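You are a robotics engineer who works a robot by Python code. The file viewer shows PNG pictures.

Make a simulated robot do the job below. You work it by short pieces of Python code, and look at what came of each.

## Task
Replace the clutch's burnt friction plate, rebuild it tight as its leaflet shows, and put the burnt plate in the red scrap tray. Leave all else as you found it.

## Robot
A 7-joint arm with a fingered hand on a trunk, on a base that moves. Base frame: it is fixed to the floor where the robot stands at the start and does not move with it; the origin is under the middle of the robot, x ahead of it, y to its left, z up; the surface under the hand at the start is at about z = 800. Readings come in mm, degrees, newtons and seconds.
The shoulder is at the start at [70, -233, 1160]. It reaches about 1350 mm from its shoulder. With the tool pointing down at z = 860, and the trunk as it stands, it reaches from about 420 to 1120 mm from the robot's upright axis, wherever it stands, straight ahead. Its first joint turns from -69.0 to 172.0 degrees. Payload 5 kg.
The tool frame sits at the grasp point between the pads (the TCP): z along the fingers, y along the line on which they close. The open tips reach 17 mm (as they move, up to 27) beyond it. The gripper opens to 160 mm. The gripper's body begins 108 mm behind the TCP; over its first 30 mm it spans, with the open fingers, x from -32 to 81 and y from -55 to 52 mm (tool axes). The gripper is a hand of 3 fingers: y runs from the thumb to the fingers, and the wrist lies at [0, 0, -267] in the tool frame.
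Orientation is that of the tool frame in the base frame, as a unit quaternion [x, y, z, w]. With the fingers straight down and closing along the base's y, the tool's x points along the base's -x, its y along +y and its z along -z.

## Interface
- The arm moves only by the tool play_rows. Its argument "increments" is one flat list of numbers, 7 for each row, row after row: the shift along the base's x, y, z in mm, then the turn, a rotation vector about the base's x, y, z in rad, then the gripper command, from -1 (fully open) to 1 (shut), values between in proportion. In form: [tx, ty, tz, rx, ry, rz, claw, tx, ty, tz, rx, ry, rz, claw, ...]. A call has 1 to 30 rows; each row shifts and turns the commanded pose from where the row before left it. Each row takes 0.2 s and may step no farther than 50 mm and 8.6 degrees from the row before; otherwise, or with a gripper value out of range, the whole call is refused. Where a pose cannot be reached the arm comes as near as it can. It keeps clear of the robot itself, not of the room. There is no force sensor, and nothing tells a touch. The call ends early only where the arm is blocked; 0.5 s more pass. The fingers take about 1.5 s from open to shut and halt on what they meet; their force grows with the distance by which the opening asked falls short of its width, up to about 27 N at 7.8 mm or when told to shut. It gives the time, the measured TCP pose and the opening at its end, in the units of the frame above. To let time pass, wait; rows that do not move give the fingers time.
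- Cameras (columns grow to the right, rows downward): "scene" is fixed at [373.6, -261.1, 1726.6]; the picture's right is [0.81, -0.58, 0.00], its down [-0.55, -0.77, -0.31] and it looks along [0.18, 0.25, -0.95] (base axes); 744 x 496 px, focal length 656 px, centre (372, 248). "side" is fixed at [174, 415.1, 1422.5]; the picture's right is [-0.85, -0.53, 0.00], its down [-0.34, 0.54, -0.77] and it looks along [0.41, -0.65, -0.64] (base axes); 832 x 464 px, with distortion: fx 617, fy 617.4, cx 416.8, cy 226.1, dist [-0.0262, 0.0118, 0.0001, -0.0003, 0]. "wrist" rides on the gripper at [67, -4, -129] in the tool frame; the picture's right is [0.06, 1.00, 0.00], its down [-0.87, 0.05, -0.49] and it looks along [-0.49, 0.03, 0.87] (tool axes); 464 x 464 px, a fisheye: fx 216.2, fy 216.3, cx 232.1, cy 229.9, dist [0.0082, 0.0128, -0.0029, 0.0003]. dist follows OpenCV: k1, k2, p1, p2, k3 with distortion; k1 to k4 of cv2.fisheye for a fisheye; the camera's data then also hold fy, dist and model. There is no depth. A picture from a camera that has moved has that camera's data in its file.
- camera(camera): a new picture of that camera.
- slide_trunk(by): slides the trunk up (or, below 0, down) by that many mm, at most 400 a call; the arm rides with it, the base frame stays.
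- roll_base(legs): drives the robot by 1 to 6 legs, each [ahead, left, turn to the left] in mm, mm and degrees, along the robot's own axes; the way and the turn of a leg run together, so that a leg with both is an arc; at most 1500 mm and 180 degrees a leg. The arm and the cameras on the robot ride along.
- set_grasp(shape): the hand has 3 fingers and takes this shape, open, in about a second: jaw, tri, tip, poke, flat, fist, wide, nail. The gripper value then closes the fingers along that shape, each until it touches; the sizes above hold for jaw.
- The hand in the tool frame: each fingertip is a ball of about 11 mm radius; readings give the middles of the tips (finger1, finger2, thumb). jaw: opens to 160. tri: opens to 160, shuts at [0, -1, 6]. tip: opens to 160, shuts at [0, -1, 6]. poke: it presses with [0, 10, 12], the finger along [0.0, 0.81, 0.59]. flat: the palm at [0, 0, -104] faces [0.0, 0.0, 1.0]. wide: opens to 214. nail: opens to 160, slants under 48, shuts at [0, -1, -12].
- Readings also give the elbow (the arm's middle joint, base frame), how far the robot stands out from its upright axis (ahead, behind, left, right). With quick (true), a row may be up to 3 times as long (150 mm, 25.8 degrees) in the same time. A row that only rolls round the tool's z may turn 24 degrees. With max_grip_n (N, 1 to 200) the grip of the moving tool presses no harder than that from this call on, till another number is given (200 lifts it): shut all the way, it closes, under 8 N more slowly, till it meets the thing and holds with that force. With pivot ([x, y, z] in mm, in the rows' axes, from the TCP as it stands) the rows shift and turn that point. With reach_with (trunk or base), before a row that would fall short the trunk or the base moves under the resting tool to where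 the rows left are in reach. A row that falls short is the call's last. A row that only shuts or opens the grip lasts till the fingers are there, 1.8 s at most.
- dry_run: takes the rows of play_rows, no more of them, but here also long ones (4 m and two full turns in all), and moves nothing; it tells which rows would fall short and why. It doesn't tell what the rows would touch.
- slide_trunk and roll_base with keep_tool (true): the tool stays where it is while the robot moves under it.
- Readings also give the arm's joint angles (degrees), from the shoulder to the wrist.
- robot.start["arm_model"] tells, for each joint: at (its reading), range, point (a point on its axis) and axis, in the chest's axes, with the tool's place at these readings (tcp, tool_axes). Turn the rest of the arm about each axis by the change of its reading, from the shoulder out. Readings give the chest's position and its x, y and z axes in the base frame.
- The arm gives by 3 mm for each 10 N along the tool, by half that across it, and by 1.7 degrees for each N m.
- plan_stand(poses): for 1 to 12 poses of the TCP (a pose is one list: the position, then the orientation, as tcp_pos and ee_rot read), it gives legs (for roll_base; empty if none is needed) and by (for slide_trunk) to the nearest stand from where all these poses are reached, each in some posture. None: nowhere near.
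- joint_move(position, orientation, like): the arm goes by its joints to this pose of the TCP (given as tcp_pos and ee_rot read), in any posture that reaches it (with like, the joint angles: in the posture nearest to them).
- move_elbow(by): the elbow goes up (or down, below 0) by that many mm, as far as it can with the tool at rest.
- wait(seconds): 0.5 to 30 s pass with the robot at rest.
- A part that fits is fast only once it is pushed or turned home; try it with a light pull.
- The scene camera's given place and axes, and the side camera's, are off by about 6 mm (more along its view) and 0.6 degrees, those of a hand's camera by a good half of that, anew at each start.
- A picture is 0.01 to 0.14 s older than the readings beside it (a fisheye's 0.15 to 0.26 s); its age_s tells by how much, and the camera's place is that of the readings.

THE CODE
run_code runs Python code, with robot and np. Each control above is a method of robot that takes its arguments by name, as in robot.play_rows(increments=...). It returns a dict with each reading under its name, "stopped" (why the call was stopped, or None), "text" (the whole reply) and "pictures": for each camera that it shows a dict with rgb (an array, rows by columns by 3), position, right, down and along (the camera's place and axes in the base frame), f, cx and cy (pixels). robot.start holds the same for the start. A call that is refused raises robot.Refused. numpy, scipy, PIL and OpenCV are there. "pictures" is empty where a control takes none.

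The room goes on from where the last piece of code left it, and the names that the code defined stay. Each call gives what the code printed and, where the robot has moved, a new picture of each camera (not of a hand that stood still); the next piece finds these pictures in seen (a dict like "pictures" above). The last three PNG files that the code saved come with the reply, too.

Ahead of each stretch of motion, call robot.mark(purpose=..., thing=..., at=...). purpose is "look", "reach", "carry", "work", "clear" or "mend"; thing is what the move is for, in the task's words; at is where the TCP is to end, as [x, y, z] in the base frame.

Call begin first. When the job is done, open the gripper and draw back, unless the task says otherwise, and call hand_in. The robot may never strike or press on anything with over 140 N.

Request:
begin()

```text
The code runs in /workdir/runs/start0.
time_s: 0.0
tcp_pos: [695.5, -14.0, 1085.1]
ee_rot: [0.001, 1.0, 0.0, 0.0]
width: 159.8
shape: jaw
fingertips: [[15.0, 90.3, 7.3], [-14.5, 89.8, 6.6], [-0.4, -92.0, 5.2]]
joint angles: [124.5, 22.0, -102.1, 104.3, -83.7, 30.9, 80.5]
elbow: [514.7, -410.4, 1455.4]
trunk travel left (down, up): [-550.0, 390.0]
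robot x, y, heading: [0.7, -1.8, -0.1]
stands out: [751.0, 280.0, 280.0, 494.0]
chest position: [5.6, -3.6, 1159.9]
chest axes: [[1.0, 0.0, -0.0045], [0.0, 1.0, 0.0026], [0.0045, -0.0026, 1.0]]
at 0 s; pictures: scene, wrist, side
```

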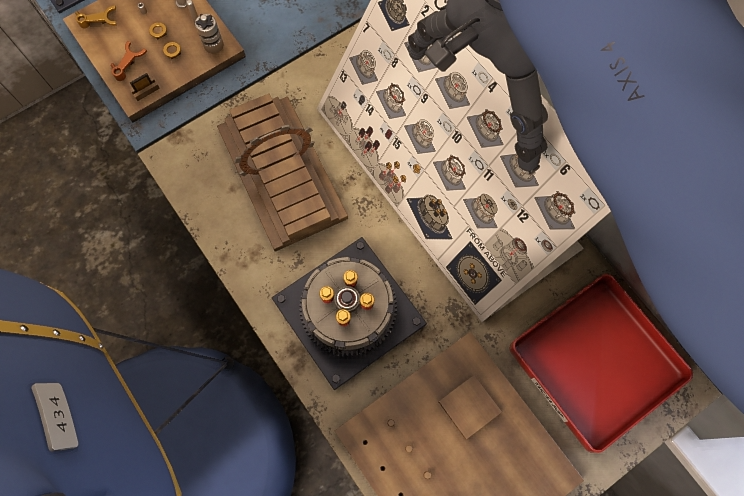

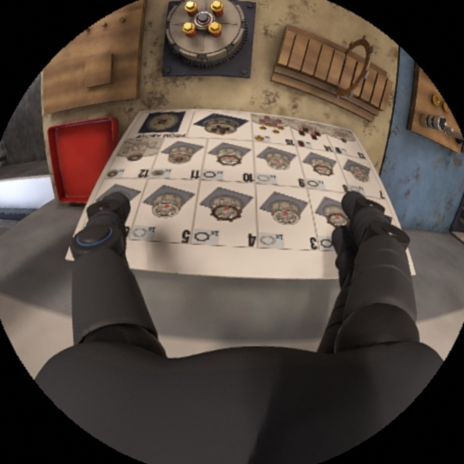

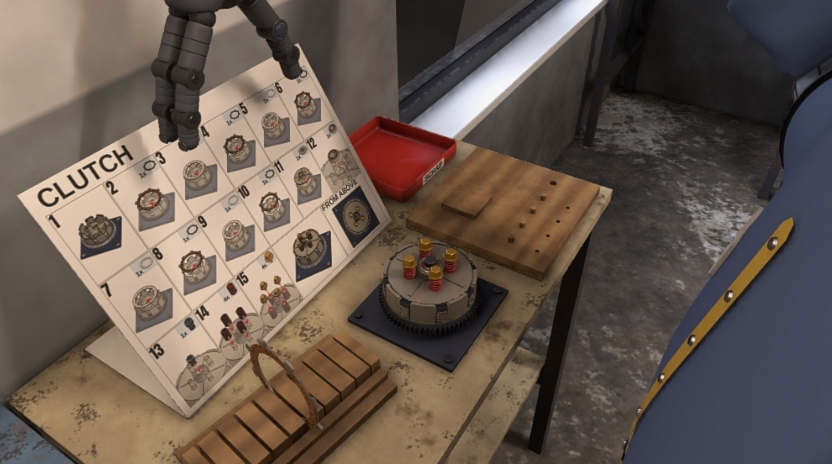

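```python
from PIL import Image
import cv2, json
print(robot.start.keys())
P=robot.start['pictures']
for k,v in P.items():
    print(k,{a:(b if a!='rgb' else b.shape) for a,b in v.items()})
print(robot.start['arm_model'])
def crop(img,box,s,name):
    im=Image.fromarray(img).crop(box); im=im.resize((int(im.width*s),int(im.height*s)),Image.LANCZOS); im.save(name)
crop(P['side']['rgb'],(10,30,410,430),3.5,'a.png')
crop(P['scene']['rgb'],(300,0,630,330),4,'b.png')
crop(P['wrist']['rgb'],(60,0,420,290),4,'c.png')
```

```text
dict_keys(['stopped', 'text', 'time_s', 'tcp_pos', 'ee_rot', 'width', 'shape', 'fingertips', 'joint angles', 'elbow', 'trunk travel left (down, up)', 'robot x, y, heading', 'stands out', 'chest position', 'chest axes', 'pictures', 'arm_model'])
scene {'position': array([ 373.6, -261.1, 1726.6]), 'right': array([ 0.8134, -0.5817,  0.    ]), 'down': array([-0.5538, -0.7744, -0.306 ]), 'along': array([ 0.178 ,  0.2489, -0.952 ]), 'f': 655.5, 'cx': 372.0, 'cy': 248.0, 'age_s': 0.097, 'rgb': (496, 744, 3)}
wrist {'position': array([ 628.7,  -20. , 1213.1]), 'right': array([-0.0619,  0.998 ,  0.0021]), 'down': array([0.8696, 0.053 , 0.4907]), 'along': array([ 0.4897,  0.0322, -0.8713]), 'f': 216.2, 'cx': 232.1, 'cy': 229.9, 'fy': 216.3, 'dist': array([ 0.0082,  0.0128, -0.0029,  0.0003]), 'model': 'fisheye', 'age_s': 0.183, 'rgb': (464, 464, 3)}
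side {'position': array([ 174. ,  415.1, 1422.5]), 'right': array([-0.8471, -0.5314,  0.    ]), 'down': array([-0.3389,  0.5401, -0.7703]), 'along': array([ 0.4094, -0.6526, -0.6376]), 'f': 617.0, 'cx': 416.8, 'cy': 226.1, 'fy': 617.4, 'dist': array([-0.0262,  0.0118,  0.0001, -0.0003,  0.    ]), 'model': 'radial', 'age_s': 0.117, 'rgb': (464, 832, 3)}
{'at': [124.47, 22.04, -102.08, 104.25, -83.71, 30.93, 80.5], 'range': [[-66.0, 170.0], [-23.0, 147.0], [-147.0, 147.0], [2.0, 144.0], [-84.0, 84.0], [-115.0, 115.0], [-172.0, 172.0]], 'point': [[64.8, -142.2, 1.2], [64.8, -230.2, 1.4], [193.1, -293.1, 90.6], [508.5, -405.9, 299.8], [633.6, 0.6, 278.5], [682.0, -7.8, 198.1], [682.5, -8.1, 143.1]], 'axis': [[0.0, -1.0, 0.0026], [0.5697, -0.0022, -0.8219], [0.7618, -0.3738, 0.529], [-0.4925, 0.1962, 0.8479], [0.842, -0.1391, 0.5213], [0.1649, 0.9863, -0.0033], [0.008, -0.0046, -1.0]], 'slides': [False, False, False, False, False, False, False], 'tcp': [684.1, -9.0, -68.6], 'tool_axes': [[-1.0, -0.0001, -0.008], [-0.0001, 1.0, -0.0046], [0.008, -0.0046, -1.0]]}
at 0 s; pictures: a.png, b.png, c.png
```

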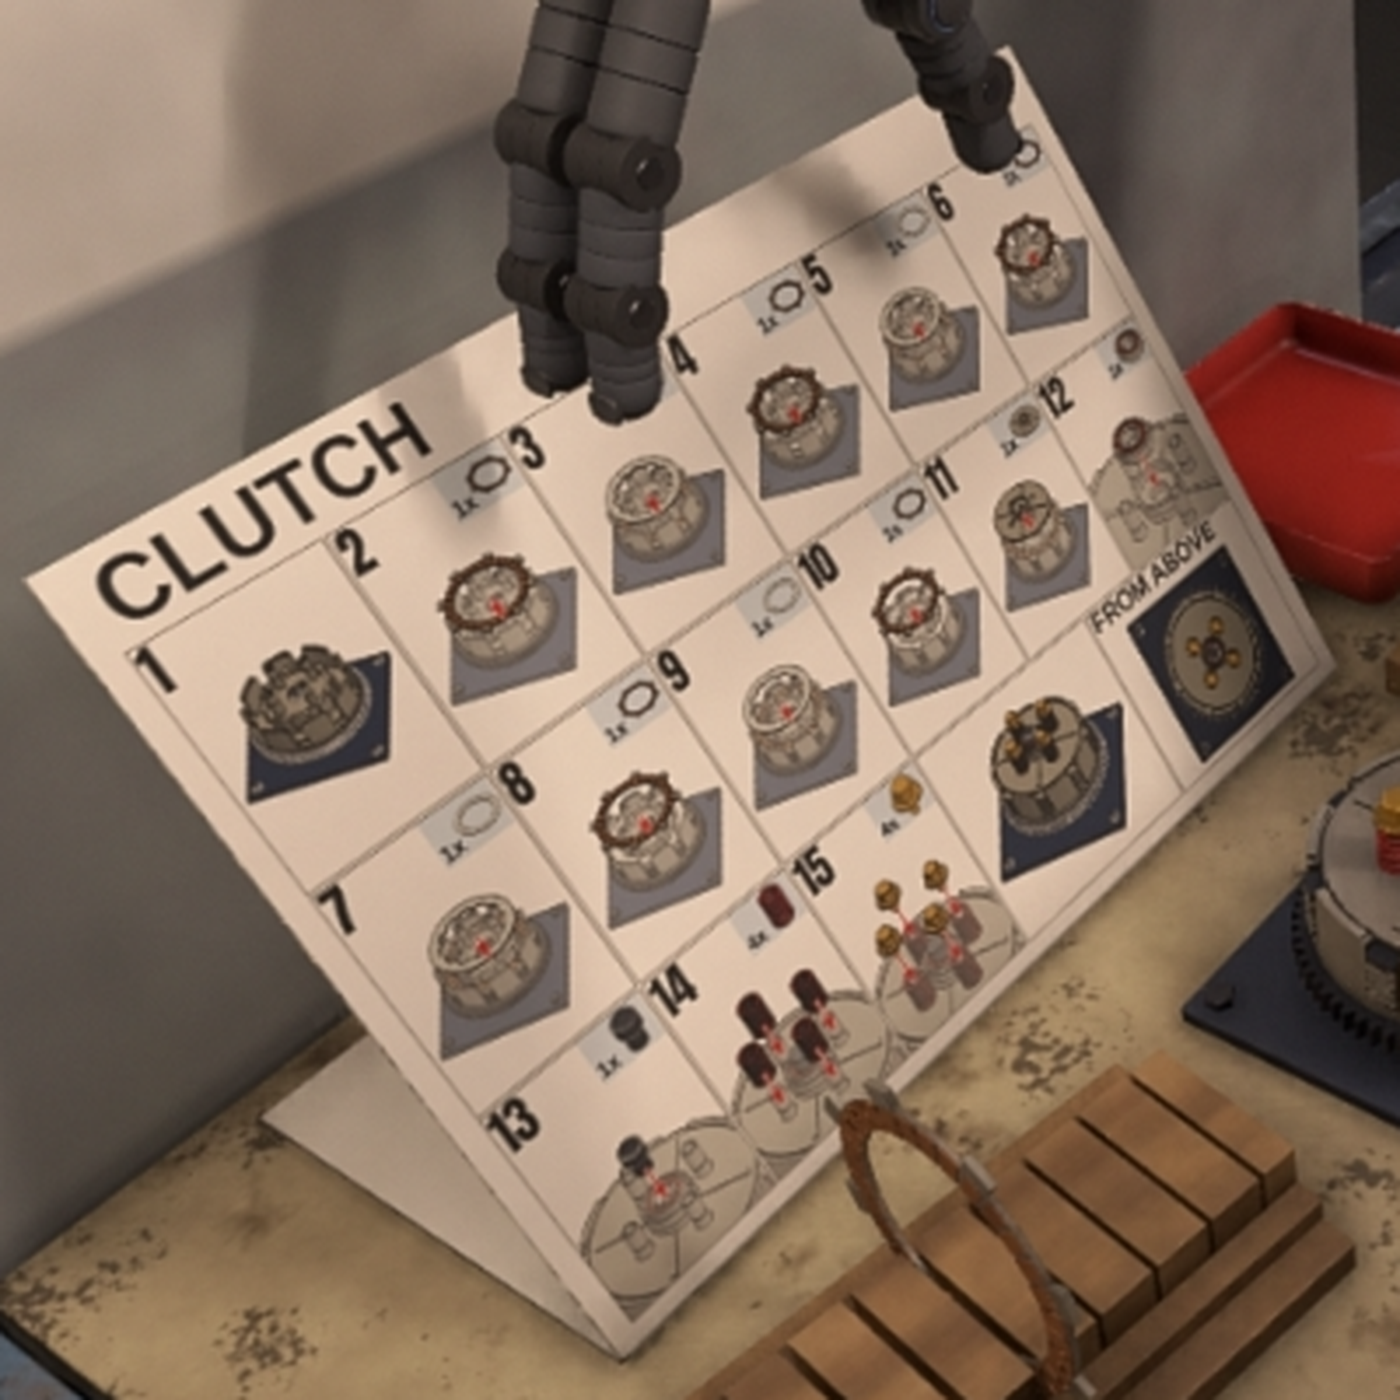

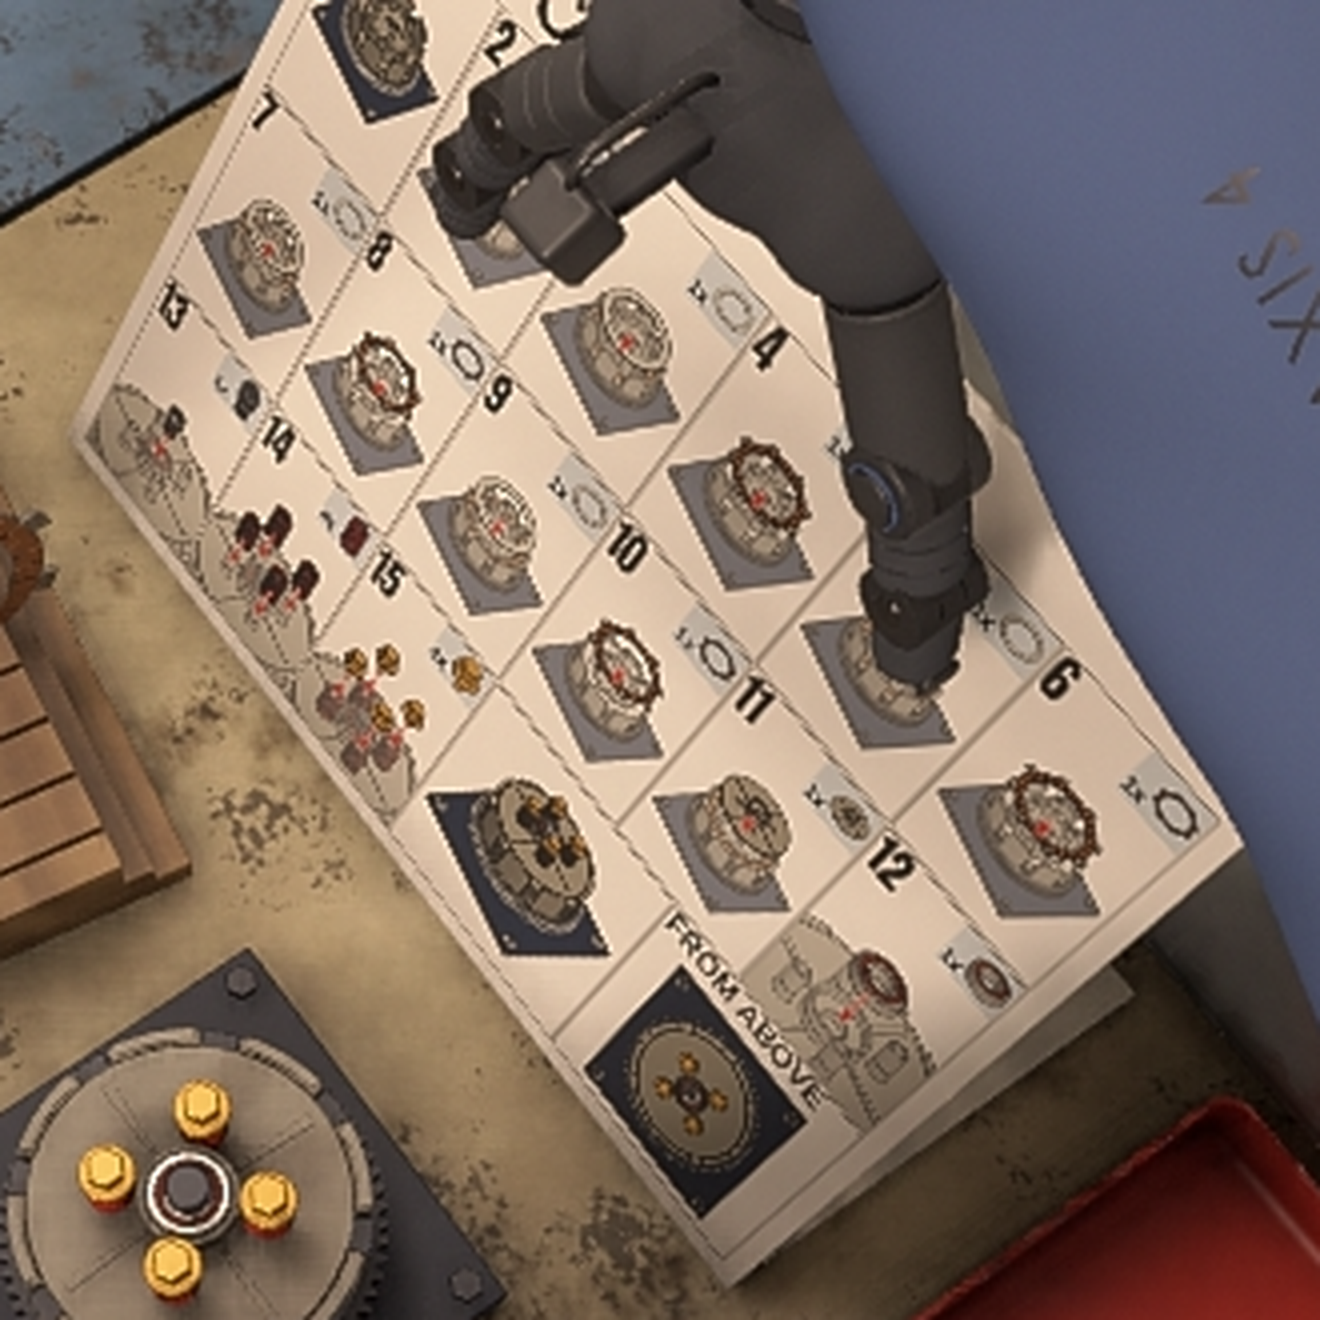

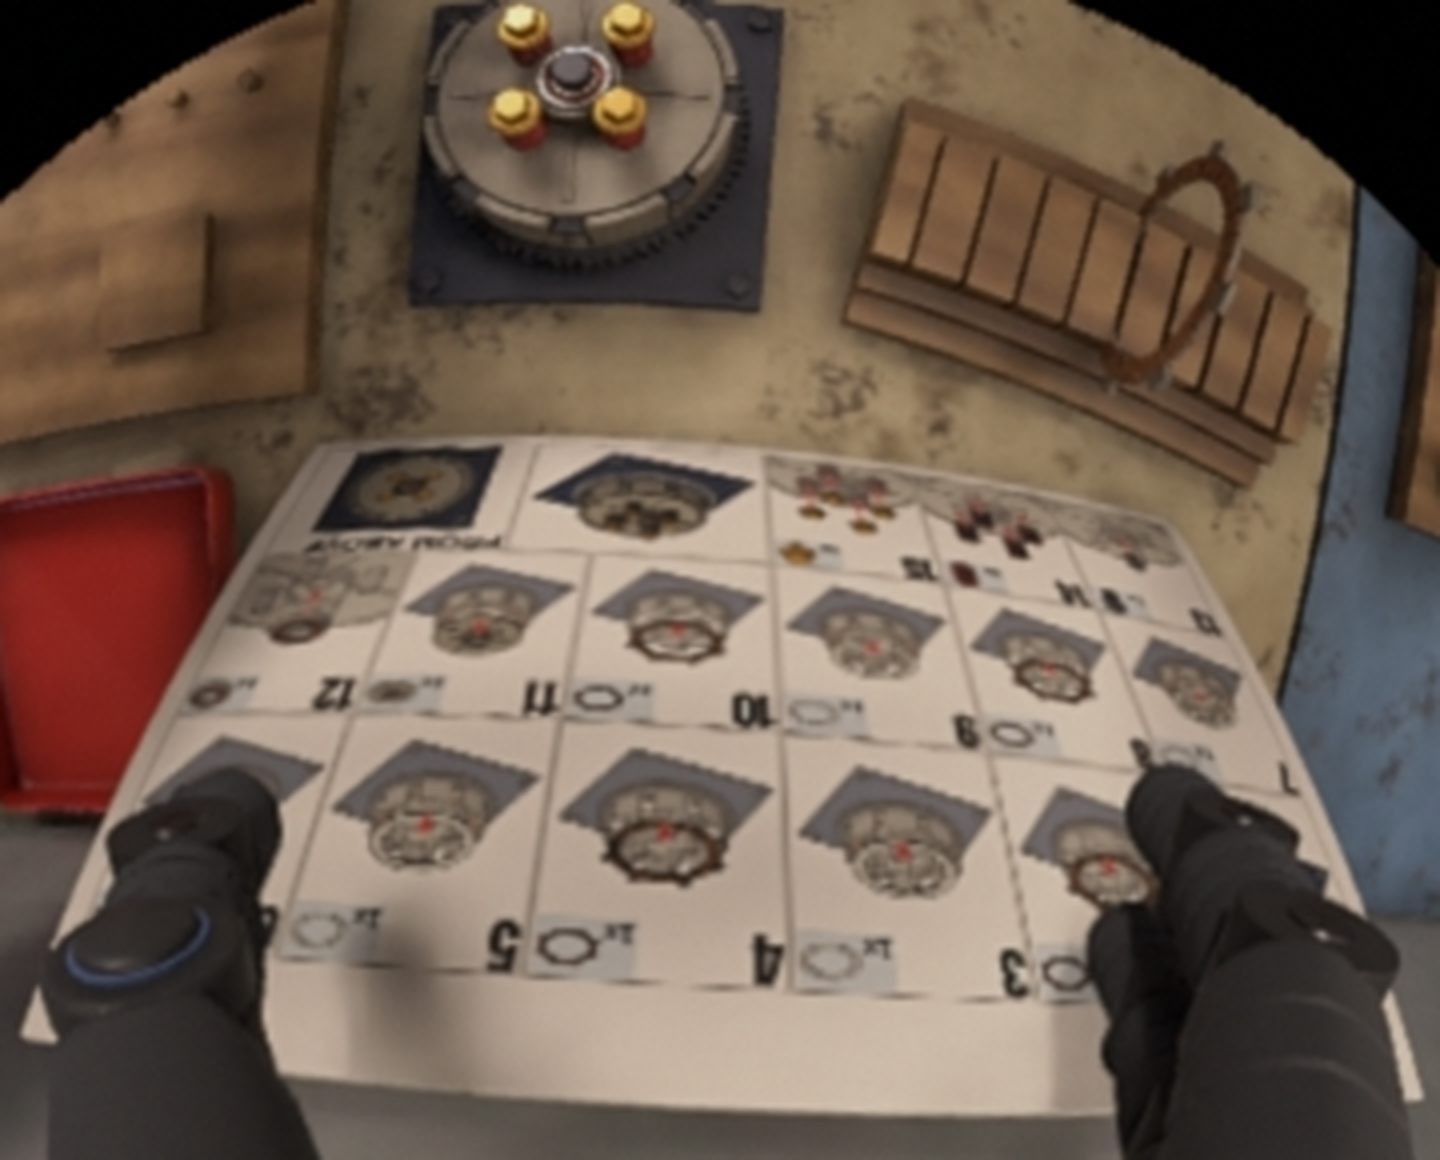

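```python
crop(P['side']['rgb'],(330,130,630,390),4.6,'a.png')
crop(P['scene']['rgb'],(260,225,440,400),7.5,'b.png')
crop(P['scene']['rgb'],(200,80,370,260),7,'c.png')
```

```text
at 0 s; pictures: a.png, b.png, c.png
```

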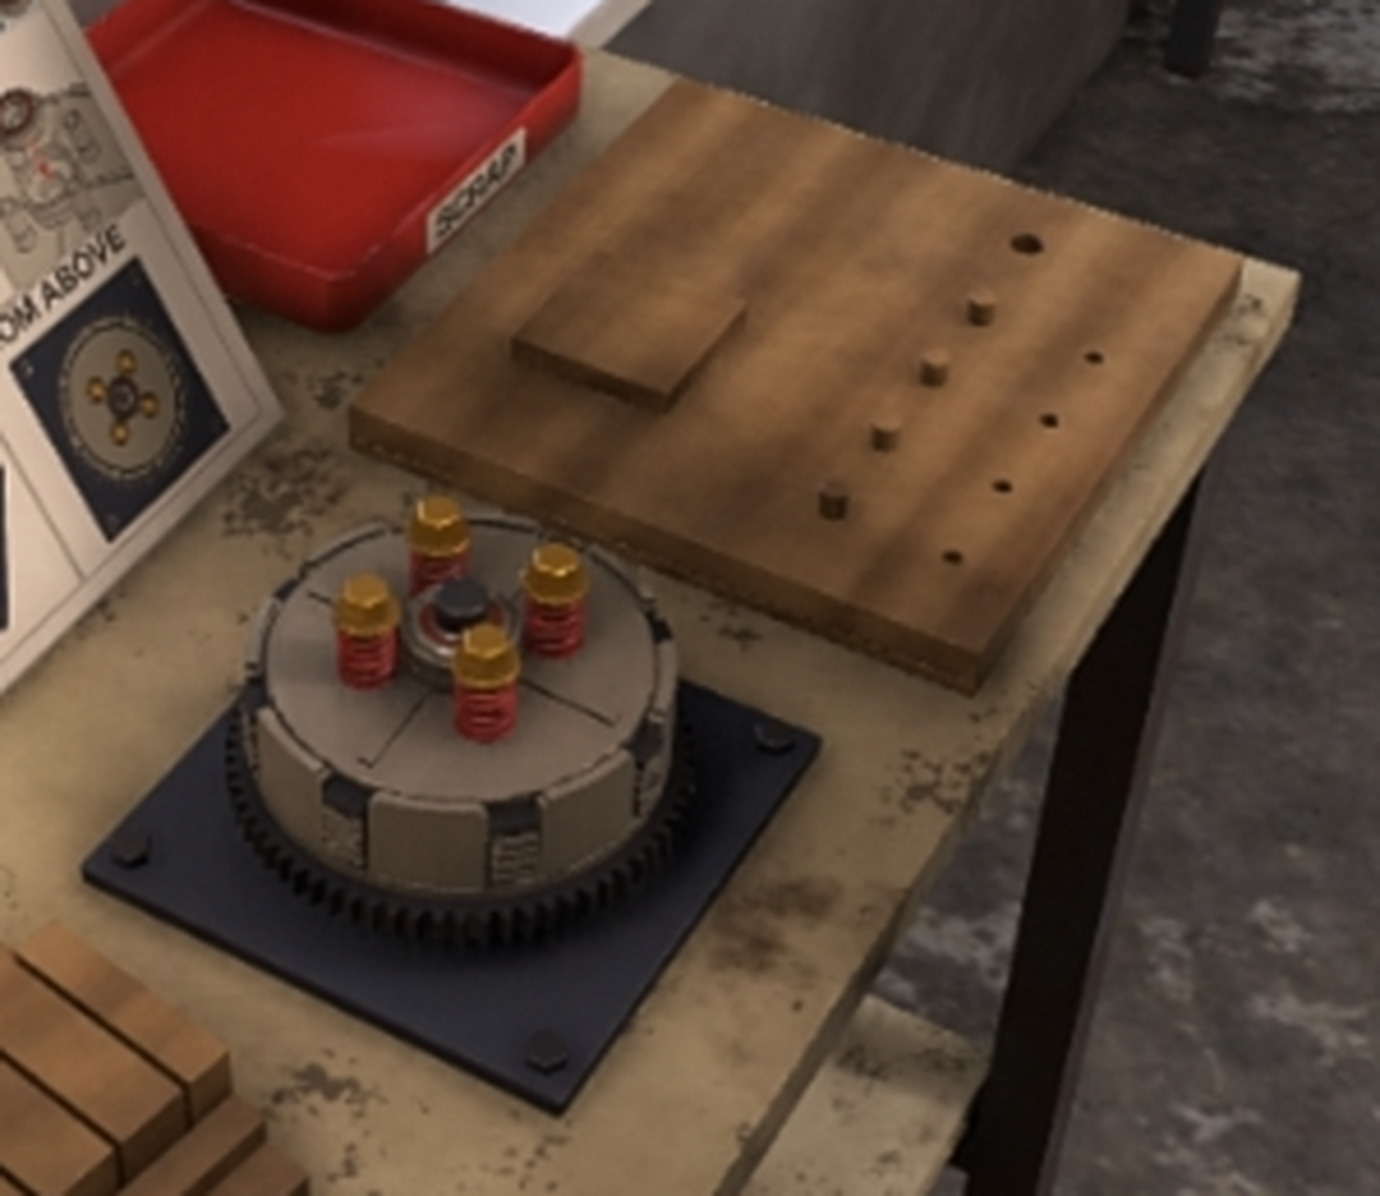

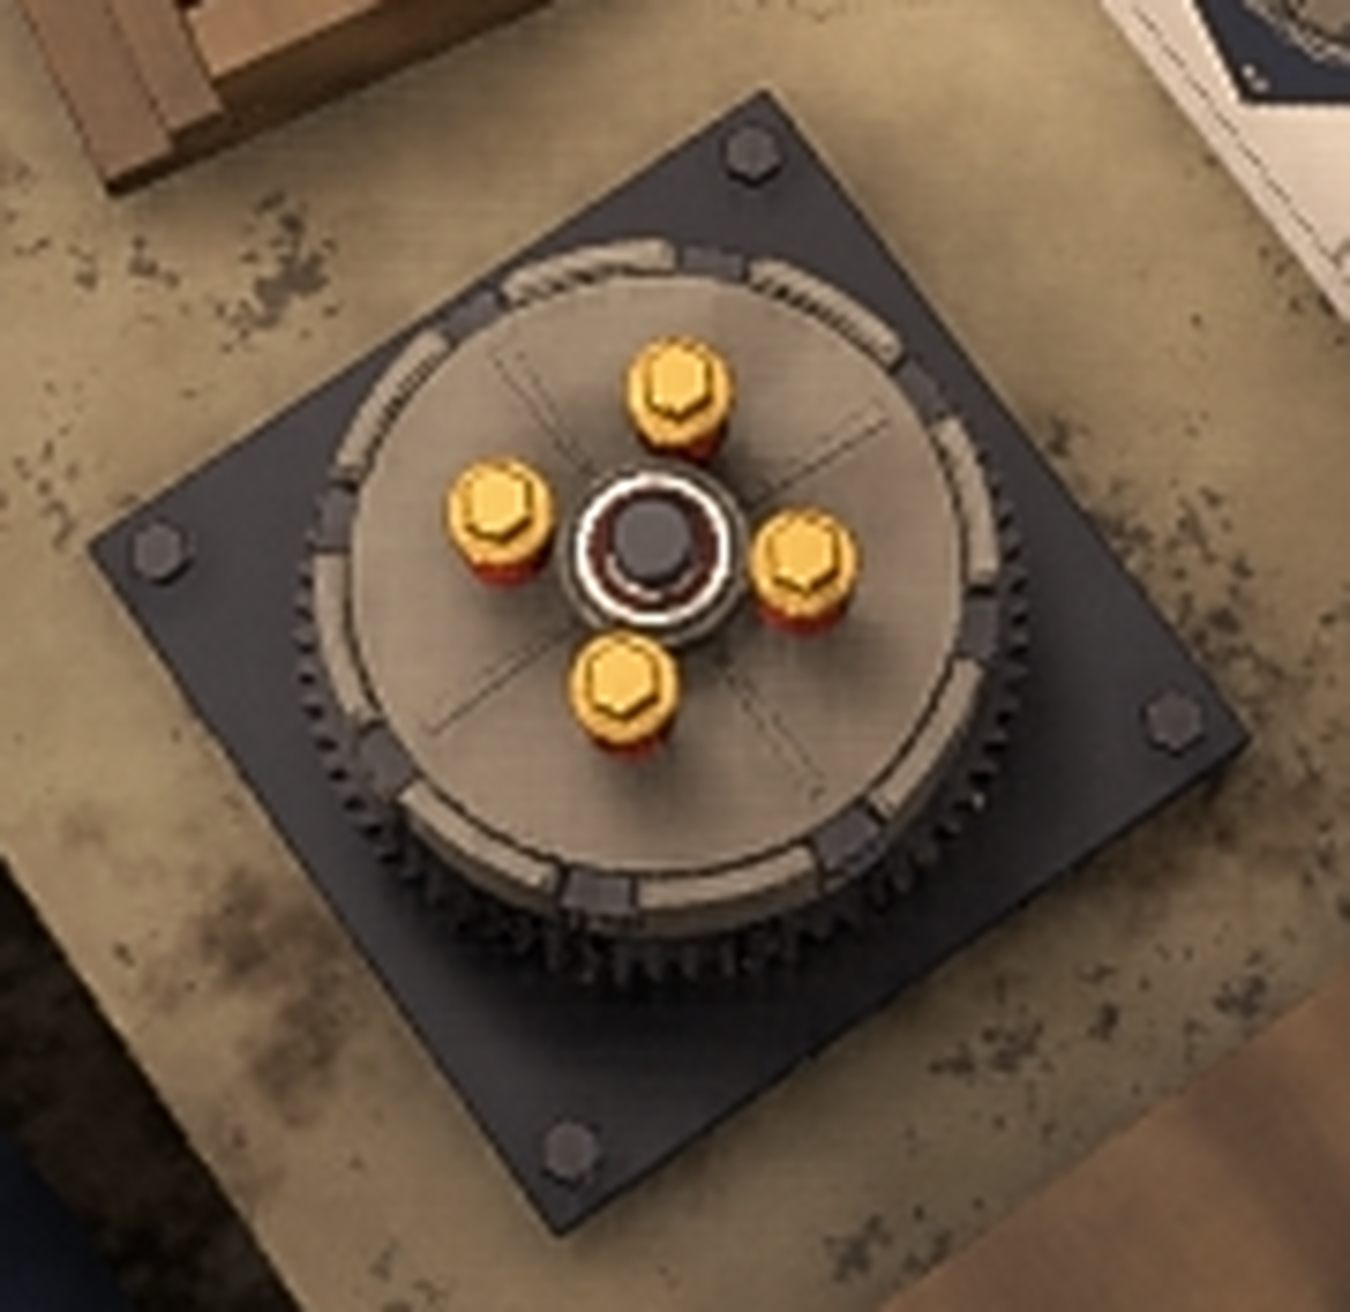

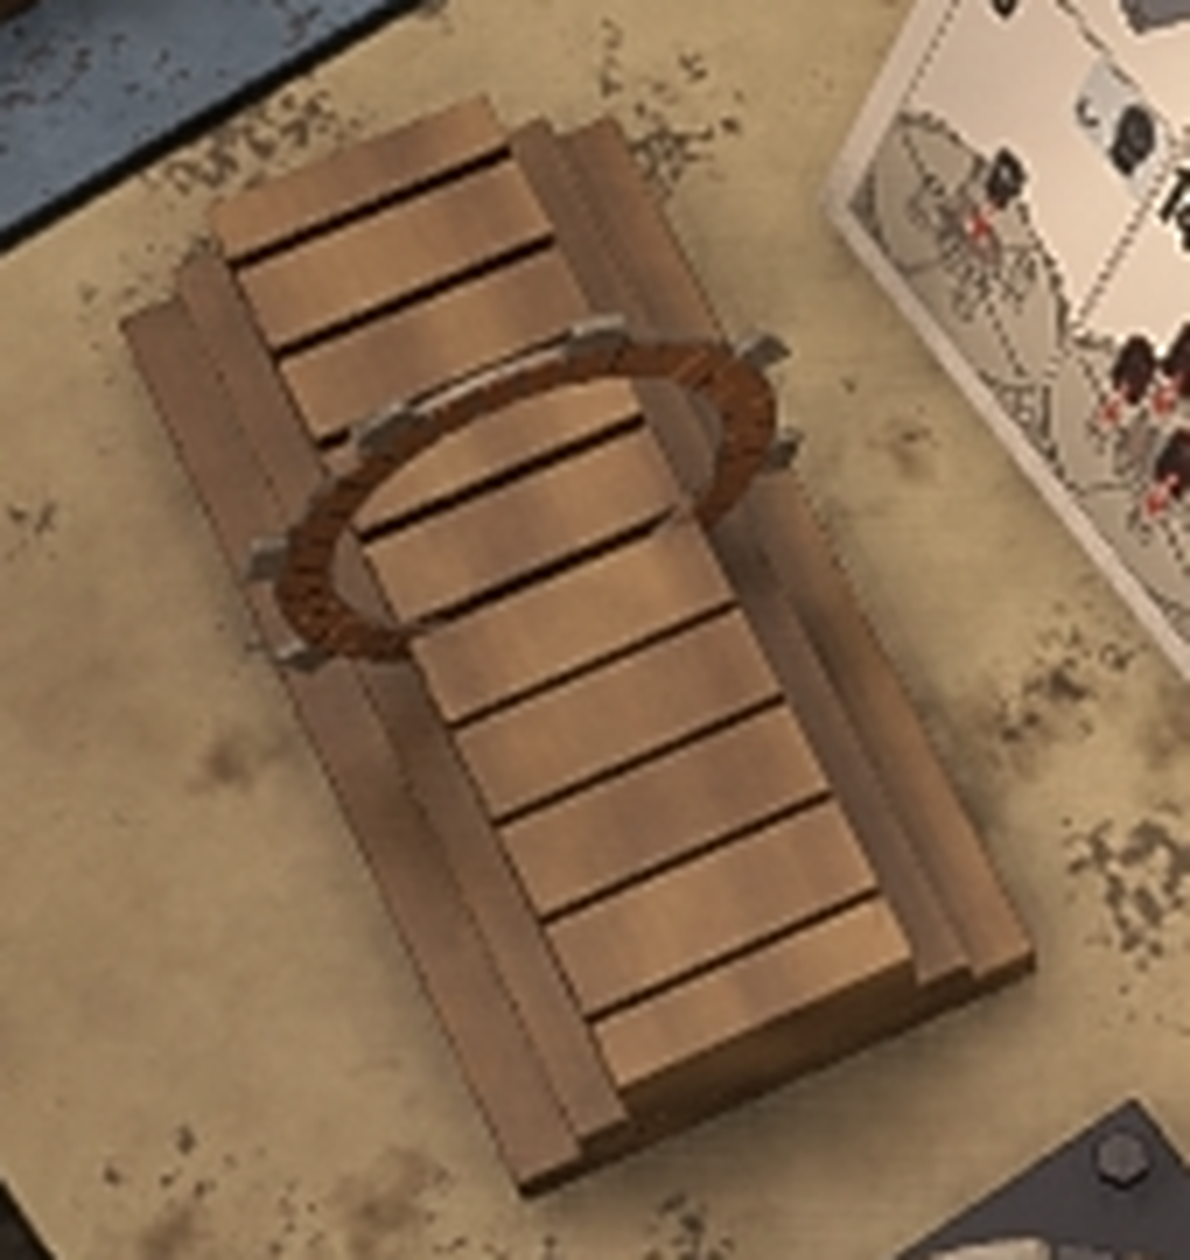

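```python
crop(P['side']['rgb'],(370,225,490,345),11,'a.png')
crop(P['scene']['rgb'],(320,260,710,496),3.6,'b.png')
crop(P['side']['rgb'],(160,320,410,464),5.6,'c.png')
```

```text
at 0 s; pictures: a.png, b.png, c.png
```

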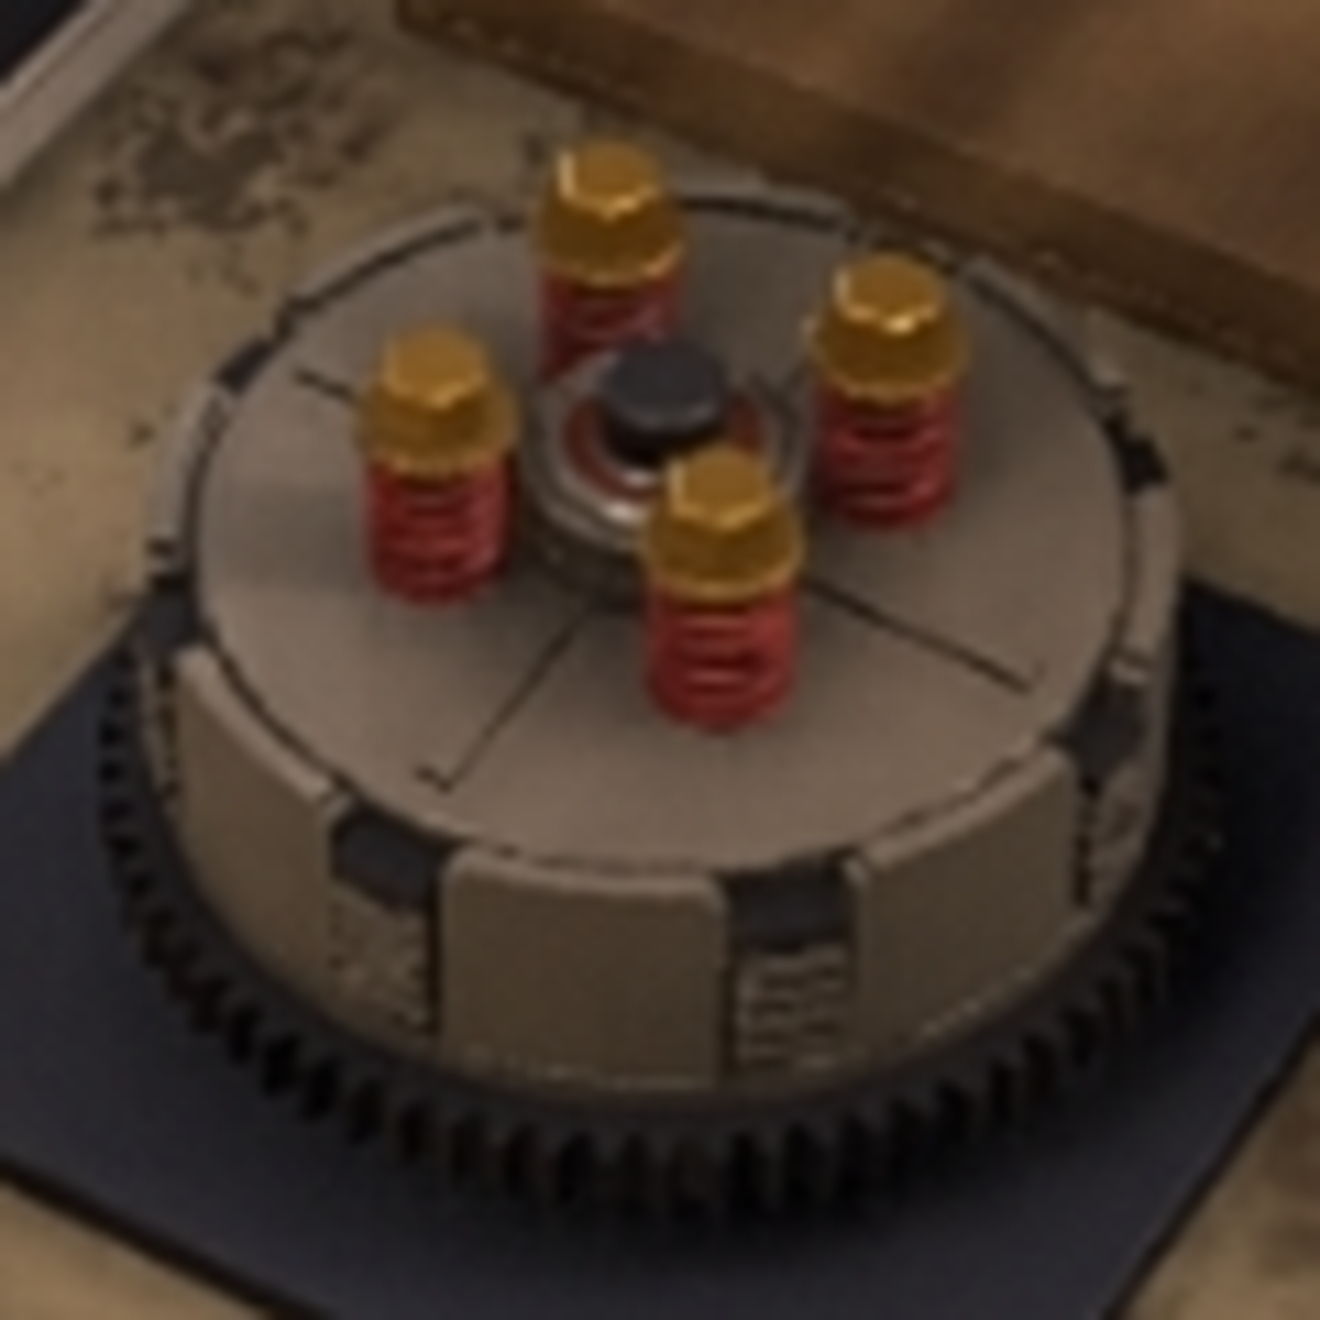

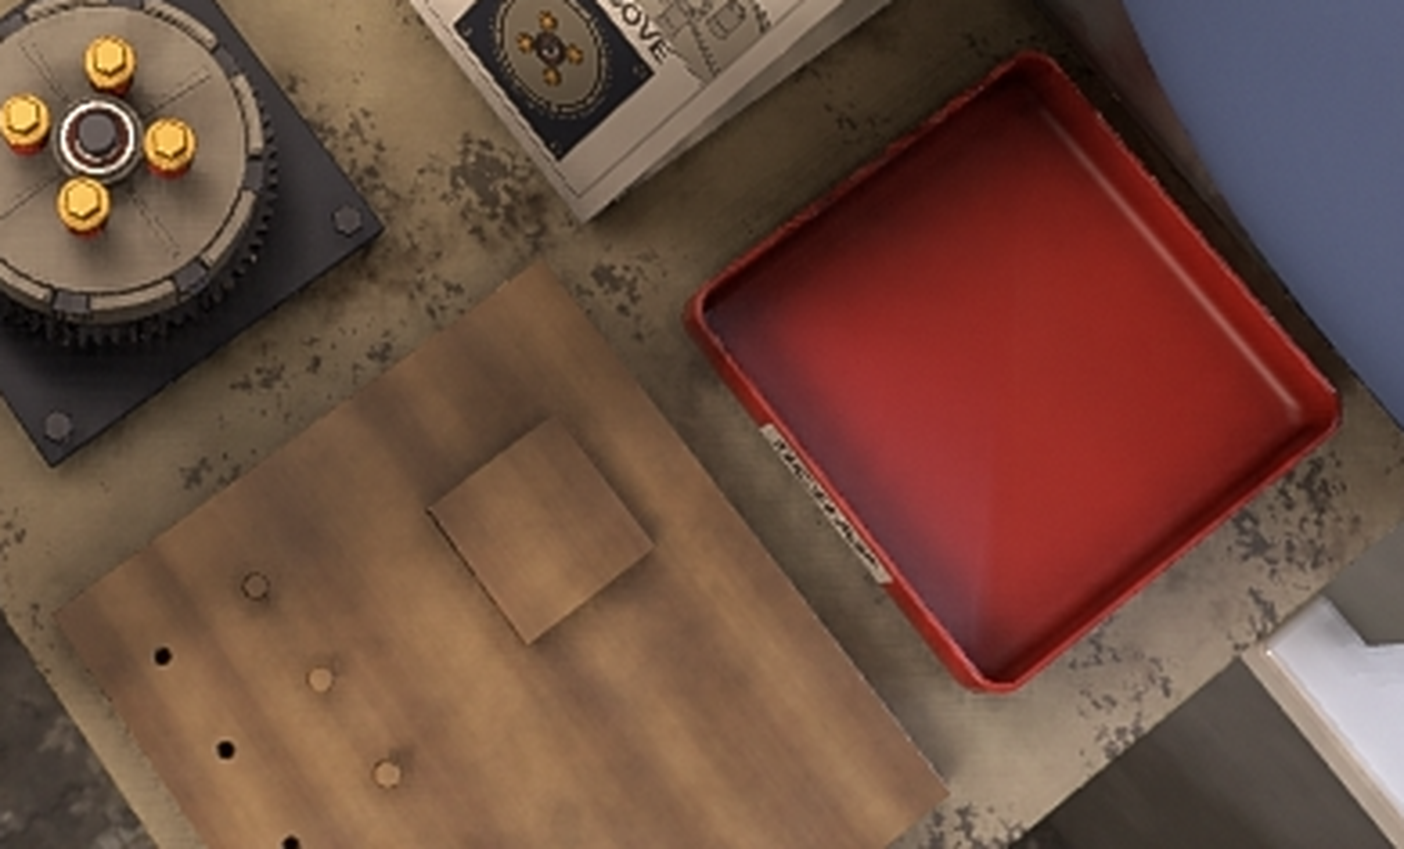

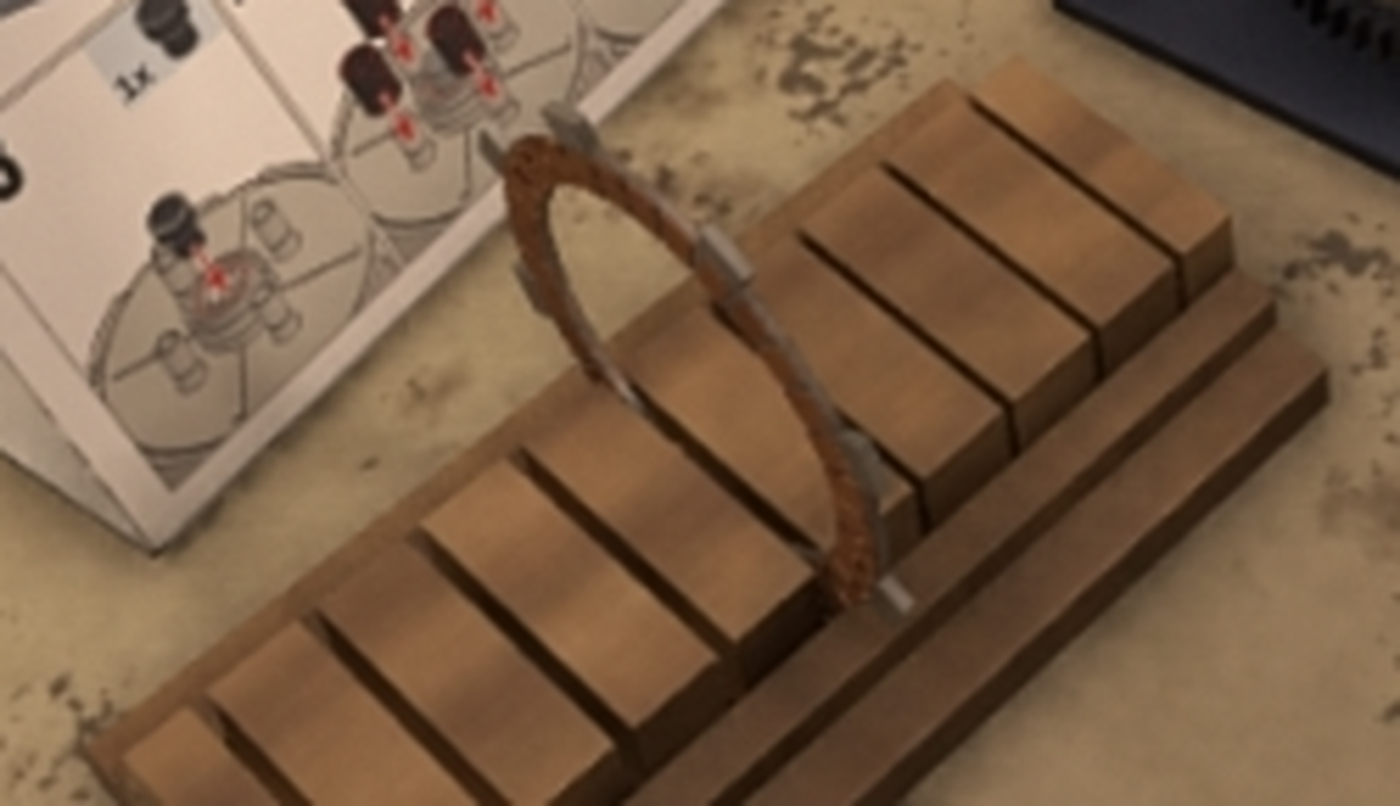

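```python
from scipy.spatial.transform import Rotation as Rot
from scipy.optimize import least_squares
np.set_printoptions(precision=2,suppress=True,linewidth=160)
def camR(c): 
    M=np.array([c['right'],c['down'],c['along']],float).T
    u,s,vt=np.linalg.svd(M); return u@vt
def proj(c,X):
    X=np.atleast_2d(np.array(X,float)); q=(X-c['position'])@camR(c)
    f=c['f']; fy=c.get('fy',f); m=c.get('model')
    if m=='fisheye':
        r=np.hypot(q[:,0],q[:,1]); th=np.arctan2(r,q[:,2]); k=c['dist']
        td=th*(1+k[0]*th**2+k[1]*th**4+k[2]*th**6+k[3]*th**8); s=td/np.maximum(r,1e-9)
        x=q[:,0]*s; y=q[:,1]*s
    else:
        x=q[:,0]/q[:,2]; y=q[:,1]/q[:,2]
        if m=='radial':
            k1,k2,p1,p2,k3=c['dist']; r2=x*x+y*y; g=1+k1*r2+k2*r2**2+k3*r2**3
            x,y=x*g+2*p1*x*y+p2*(r2+2*x*x), y*g+p1*(r2+2*y*y)+2*p2*x*y
    return np.c_[f*x+c['cx'],fy*y+c['cy']]
def ray(c,uv):
    uv=np.atleast_2d(np.array(uv,float)); f=c['f']; fy=c.get('fy',f); m=c.get('model')
    x=(uv[:,0]-c['cx'])/f; y=(uv[:,1]-c['cy'])/fy
    if m=='fisheye':
        td=np.hypot(x,y); th=td.copy(); k=c['dist']
        for _ in range(30): th=td/(1+k[0]*th**2+k[1]*th**4+k[2]*th**6+k[3]*th**8)
        s=np.sin(th)/np.maximum(td,1e-9); d=np.c_[x*s,y*s,np.cos(th)]
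    else:
        if m=='radial':
            k1,k2,p1,p2,k3=c['dist']; x0,y0=x.copy(),y.copy()
            for _ in range(20):
                r2=x*x+y*y; g=1+k1*r2+k2*r2**2+k3*r2**3
                x,y=(x0-2*p1*x*y-p2*(r2+2*x*x))/g,(y0-p1*(r2+2*y*y)-2*p2*x*y)/g
        d=np.c_[x,y,np.ones_like(x)]
    d=d@camR(c).T; return d/np.linalg.norm(d,axis=1,keepdims=True)
def onz(c,uv,z):
    d=ray(c,uv); p=np.array(c['position']); return p+d*((z-p[2])/d[:,2:3])
def tri(obs):
    A=np.zeros((3,3)); b=np.zeros(3)
    for c,uv in obs:
        d=ray(c,uv)[0]; M=np.eye(3)-np.outer(d,d); A+=M; b+=M@c['position']
    X=np.linalg.solve(A,b)
    return X,[ (proj(c,X)[0]-uv).round(1) for c,uv in obs]
def cv(o,s,p): return ((p[0]+.5)/s+o[0]-.5,(p[1]+.5)/s+o[1]-.5)
S,D,W=P['scene'],P['side'],P['wrist']
sb=lambda p:cv((260,225),7.5,p); db=lambda p:cv((370,225),11,p); wb=lambda p:cv((60,0),4,p)
d2=lambda p:cv((330,130),4.6,p); s2=lambda p:cv((320,260),3.6,p)
pts={'A++':(sb((678,382)),db((435,362)),wb((621,104))),
'B-+':(sb((500,503)),db((718,485)),wb((630,18))),
'C+-':(sb((803,553)),db((610,178)),wb((513,105))),
'D--':(sb((622,678)),db((888,290)),wb((521,20))),
'push':(sb((655,540)),db((665,378)),wb((570,68))),
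'b++':(sb((752,152)),d2((131,848)),wb((741,287))),
'b-+':(sb((158,549)),d2((546,1049)),wb((760,20))),
'b--':(sb((570,1148)),d2((773,735)),None),
'b+-':(sb((1174,718)),None,wb((430,279))),
'h1':(s2((163,656)),d2((953,556)),None),
'h2':(s2((226,749)),d2((1002,486)),None),
'h3':(s2((291,844)),d2((1049,420)),None),
'p1':(s2((256,585)),d2((833,495)),wb((251,78))),
'p2':(s2((320,679)),d2((884,428)),wb((180,96))),
'p3':(s2((386,773)),d2((933,363)),None),
'blk-+':(s2((429,511)),d2((667,397)),wb((208,213))),
'blk++':(s2((556,415)),d2((513,340)),wb((205,330))),
'blk--':(s2((529,645)),d2((747,304)),None),
'brd-+':(s2((55,611)),d2((978,655)),None),
'brd++':(s2((540,259)),d2((351,407)),wb((308,390))),
}
for k,v in pts.items():
    o=[(c,np.array(u)) for c,u in zip((S,D,W),v) if u is not None]
    X,r=tri(o); print(k,X,r, tri(o[:2])[0])
```

```text
A++ [485.49 -57.02 898.55] [array([ 0.9, -2. ]), array([-2.7,  3.2]), array([-4. , -2.9])] [482.68 -59.58 903.19]
B-+ [447.99 -56.75 897.99] [array([ 0.9, -2. ]), array([-2.8,  3.6]), array([-4.1, -3. ])] [445.36 -59.42 903.06]
C+- [485.18 -94.65 898.24] [array([ 0.7, -1.9]), array([-2.5,  3.3]), array([-4.1, -2.5])] [482.58 -97.06 903.24]
D-- [447.68 -94.74 897.85] [array([ 1.1, -1.9]), array([-2.5,  3.7]), array([-4. , -2.8])] [445.   -96.93 903.67]
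push [466.51 -76.49 890.28] [array([ 0.8, -1.6]), array([-2.6,  3.1]), array([-3.5, -2.6])] [463.99 -78.66 895.09]
b++ [535.19  -7.36 813.96] [array([ 1.1, -1.4]), array([-3.2,  2. ]), array([-2.5, -2.9])] [531.57  -9.46 818.15]
b-+ [397.72  -7.14 813.82] [array([ 1.7, -1.3]), array([-3.1,  3.2]), array([-2.4, -2.9])] [394.64  -9.   820.05]
b-- [ 395.07 -146.15  819.54] [array([ 0.3, -0.4]), array([0.5, 0.1])] [ 395.07 -146.15  819.54]
b+- [ 534.53 -143.77  799.77] [array([-0.4, -0.1]), array([-0.2,  0.2])] [ 534.53 -143.77  799.77]
h1 [ 378.87 -238.38  828.44] [array([ 0.3, -0.4]), array([0.4, 0.1])] [ 378.87 -238.38  828.44]
h2 [ 378.86 -277.81  828.76] [array([ 0.4, -0.5]), array([0.5, 0.1])] [ 378.86 -277.81  828.76]
h3 [ 378.85 -317.34  828.98] [array([ 0.3, -0.5]), array([0.5, 0.1])] [ 378.85 -317.34  828.98]
p1 [ 422.38 -236.02  828.48] [array([ 0.2, -2.1]), array([-1.5,  3.7]), array([-3.8, -1. ])] [ 420.88 -238.02  834.74]
p2 [ 422.24 -275.89  827.38] [array([ 0.1, -2.6]), array([-1.2,  4.2]), array([-4.2, -0.7])] [ 420.85 -277.9   834.5 ]
p3 [ 420.93 -317.38  835.32] [array([ 0.5, -0.8]), array([0.8, 0.1])] [ 420.93 -317.38  835.32]
blk-+ [ 490.52 -252.08  828.99] [array([ 0.3, -2. ]), array([-1.3,  3.4]), array([-3.5, -0.8])] [ 488.61 -253.7   835.08]
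blk++ [ 549.83 -251.45  829.42] [array([-0.4, -1.8]), array([-1.5,  3.1]), array([-3.7, -0.4])] [ 548.12 -253.57  834.75]
blk-- [ 488.99 -312.59  836.09] [array([ 0.3, -0.4]), array([0.4, 0.1])] [ 488.99 -312.59  836.09]
brd-+ [ 355.31 -202.43  826.94] [array([ 0.1, -0.1]), array([0.1, 0. ])] [ 355.31 -202.43  826.94]
brd++ [ 583.77 -200.95  820.86] [array([-0.2, -1.8]), array([-1.9,  2.8]), array([-3.5, -1. ])] [ 581.54 -203.29  825.61]
at 0 s; pictures: none, as the robot has not moved
```

```python
g=lambda im,ga=0.6:(255*(im/255.)**ga).astype(np.uint8)
crop(g(P['side']['rgb']),(140,0,320,160),7,'a.png')
crop(g(P['scene']['rgb']),(390,0,570,190),6.5,'b.png')
crop(g(P['wrist']['rgb']),(40,160,440,400),3.4,'c.png')
AM=robot.start['arm_model']
ch0=np.array(robot.start['chest position']); CA=np.array(robot.start['chest axes'])
def fk(q,chest=ch0,ca=CA,pts=False):
    R=np.eye(3); t=np.zeros(3); out=[]
    for i in range(7):
        a=np.array(AM['axis'][i]); a=a/np.linalg.norm(a); p=np.array(AM['point'][i])
        out.append(R@p+t)
        Ri=Rot.from_rotvec(a*np.radians(q[i]-AM['at'][i])).as_matrix()
        t=R@(p-Ri@p)+t; R=R@Ri
    pos=R@np.array(AM['tcp'])+t; Rt=R@np.array(AM['tool_axes']).T
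    if pts: return chest+ca.T@pos, ca.T@Rt, [chest+ca.T@o for o in out]
    return chest+ca.T@pos, ca.T@Rt
print(fk(AM['at'],pts=True))
# leaflet, table and rack
for n,s_,d_ in [('leaf bl',cv((300,0),4,(75,440)),cv((10,30),3.5,(622,1352))),('leaf br',cv((300,0),4,(735,1283)),cv((10,30),3.5,(1333,668))),('leaf tr',cv((300,0),4,(1245,843)),cv((10,30),3.5,(1008,47)))]:
    print(n,tri([(S,np.array(s_)),(D,np.array(d_))]))
print('leaf tl',tri([(W,np.array(wb((1420,1095)))),(D,np.array(cv((10,30),3.5,(25,578))))]))
print('table back',onz(D,[(5,403),(110,322)],807), onz(S,[(720,395),(610,270),(137,152),(365,490)],807))
sr=lambda p:cv((200,80),7,p); dr=lambda p:cv((160,320),5.6,p)
for n,a,b in [('tab top -x',(385,425),(725,255)),('tab top +x',(597,330),(570,118)),('tab up -x',(258,553),(862,452)),('tab up +x',(772,346),(490,148)),('tab low -x',(292,652),(900,600)),('comb -x-y',(620,1086),(1230,218)),('comb +x-y',(912,958),(1016,58)),('base',(523,1185),(1327,368))]:
    print(n,tri([(S,np.array(sr(a))),(D,np.array(dr(b)))]))
```

```text
(array([ 689.39,  -12.42, 1088.2 ]), array([[-1., -0.,  0.],
       [-0.,  1., -0.],
       [-0., -0., -1.]]), [array([  70.41, -145.8 , 1160.44]), array([  70.41, -233.8 , 1160.41]), array([ 199.11, -296.94, 1248.87]), array([ 515.45, -410.28, 1456.36]), array([ 640.45,   -3.72, 1435.55]), array([ 688.49,  -11.92, 1354.91]), array([ 688.74,  -12.07, 1299.91])])
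leaf bl (array([609.39, 214.18, 809.24]), [array([-0.1,  0.2]), array([-0.3, -0.1])])
leaf br (array([ 610.19, -201.29,  810.11]), [array([-0.2,  0.3]), array([-0.3, -0.1])])
leaf tr (array([ 742.11, -197.95, 1067.72]), [array([ 4.4, -9.9]), array([7.8, 3.6])])
leaf tl (array([ 760.61,  215.97, 1064.41]), [array([0.1, 0.2]), array([0.2, 0.2])])
table back [[805.07 316.41 807.  ]
 [807.47 169.55 807.  ]] [[ 811.16 -471.55  807.  ]
 [ 808.17 -249.91  807.  ]
 [ 340.65  317.55  807.  ]
 [ 343.26 -287.67  807.  ]]
tab top -x (array([481.62, 161.47, 932.72]), [array([-0.2,  0.4]), array([-0.6, -0.2])])
tab top +x (array([525.32, 153.89, 934.15]), [array([-0.3,  0.6]), array([-0.8, -0.3])])
tab up -x (array([450.05, 167.02, 905.32]), [array([-0.2,  0.4]), array([-0.6, -0.2])])
tab up +x (array([558.67, 148.83, 898.88]), [array([-0.3,  0.6]), array([-0.9, -0.3])])
tab low -x (array([447.74, 166.91, 860.97]), [array([-0.3,  0.5]), array([-0.8, -0.3])])
comb -x-y (array([452.48,  53.96, 847.2 ]), [array([-0.1,  0.2]), array([-0.3, -0.1])])
comb +x-y (array([516.6 ,  42.67, 846.67]), [array([-0.,  0.]), array([-0., -0.])])
base (array([426.65,  57.62, 818.94]), [array([-0.1,  0.2]), array([-0.3, -0.1])])
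at 0 s; pictures: a.png, b.png, c.png
```

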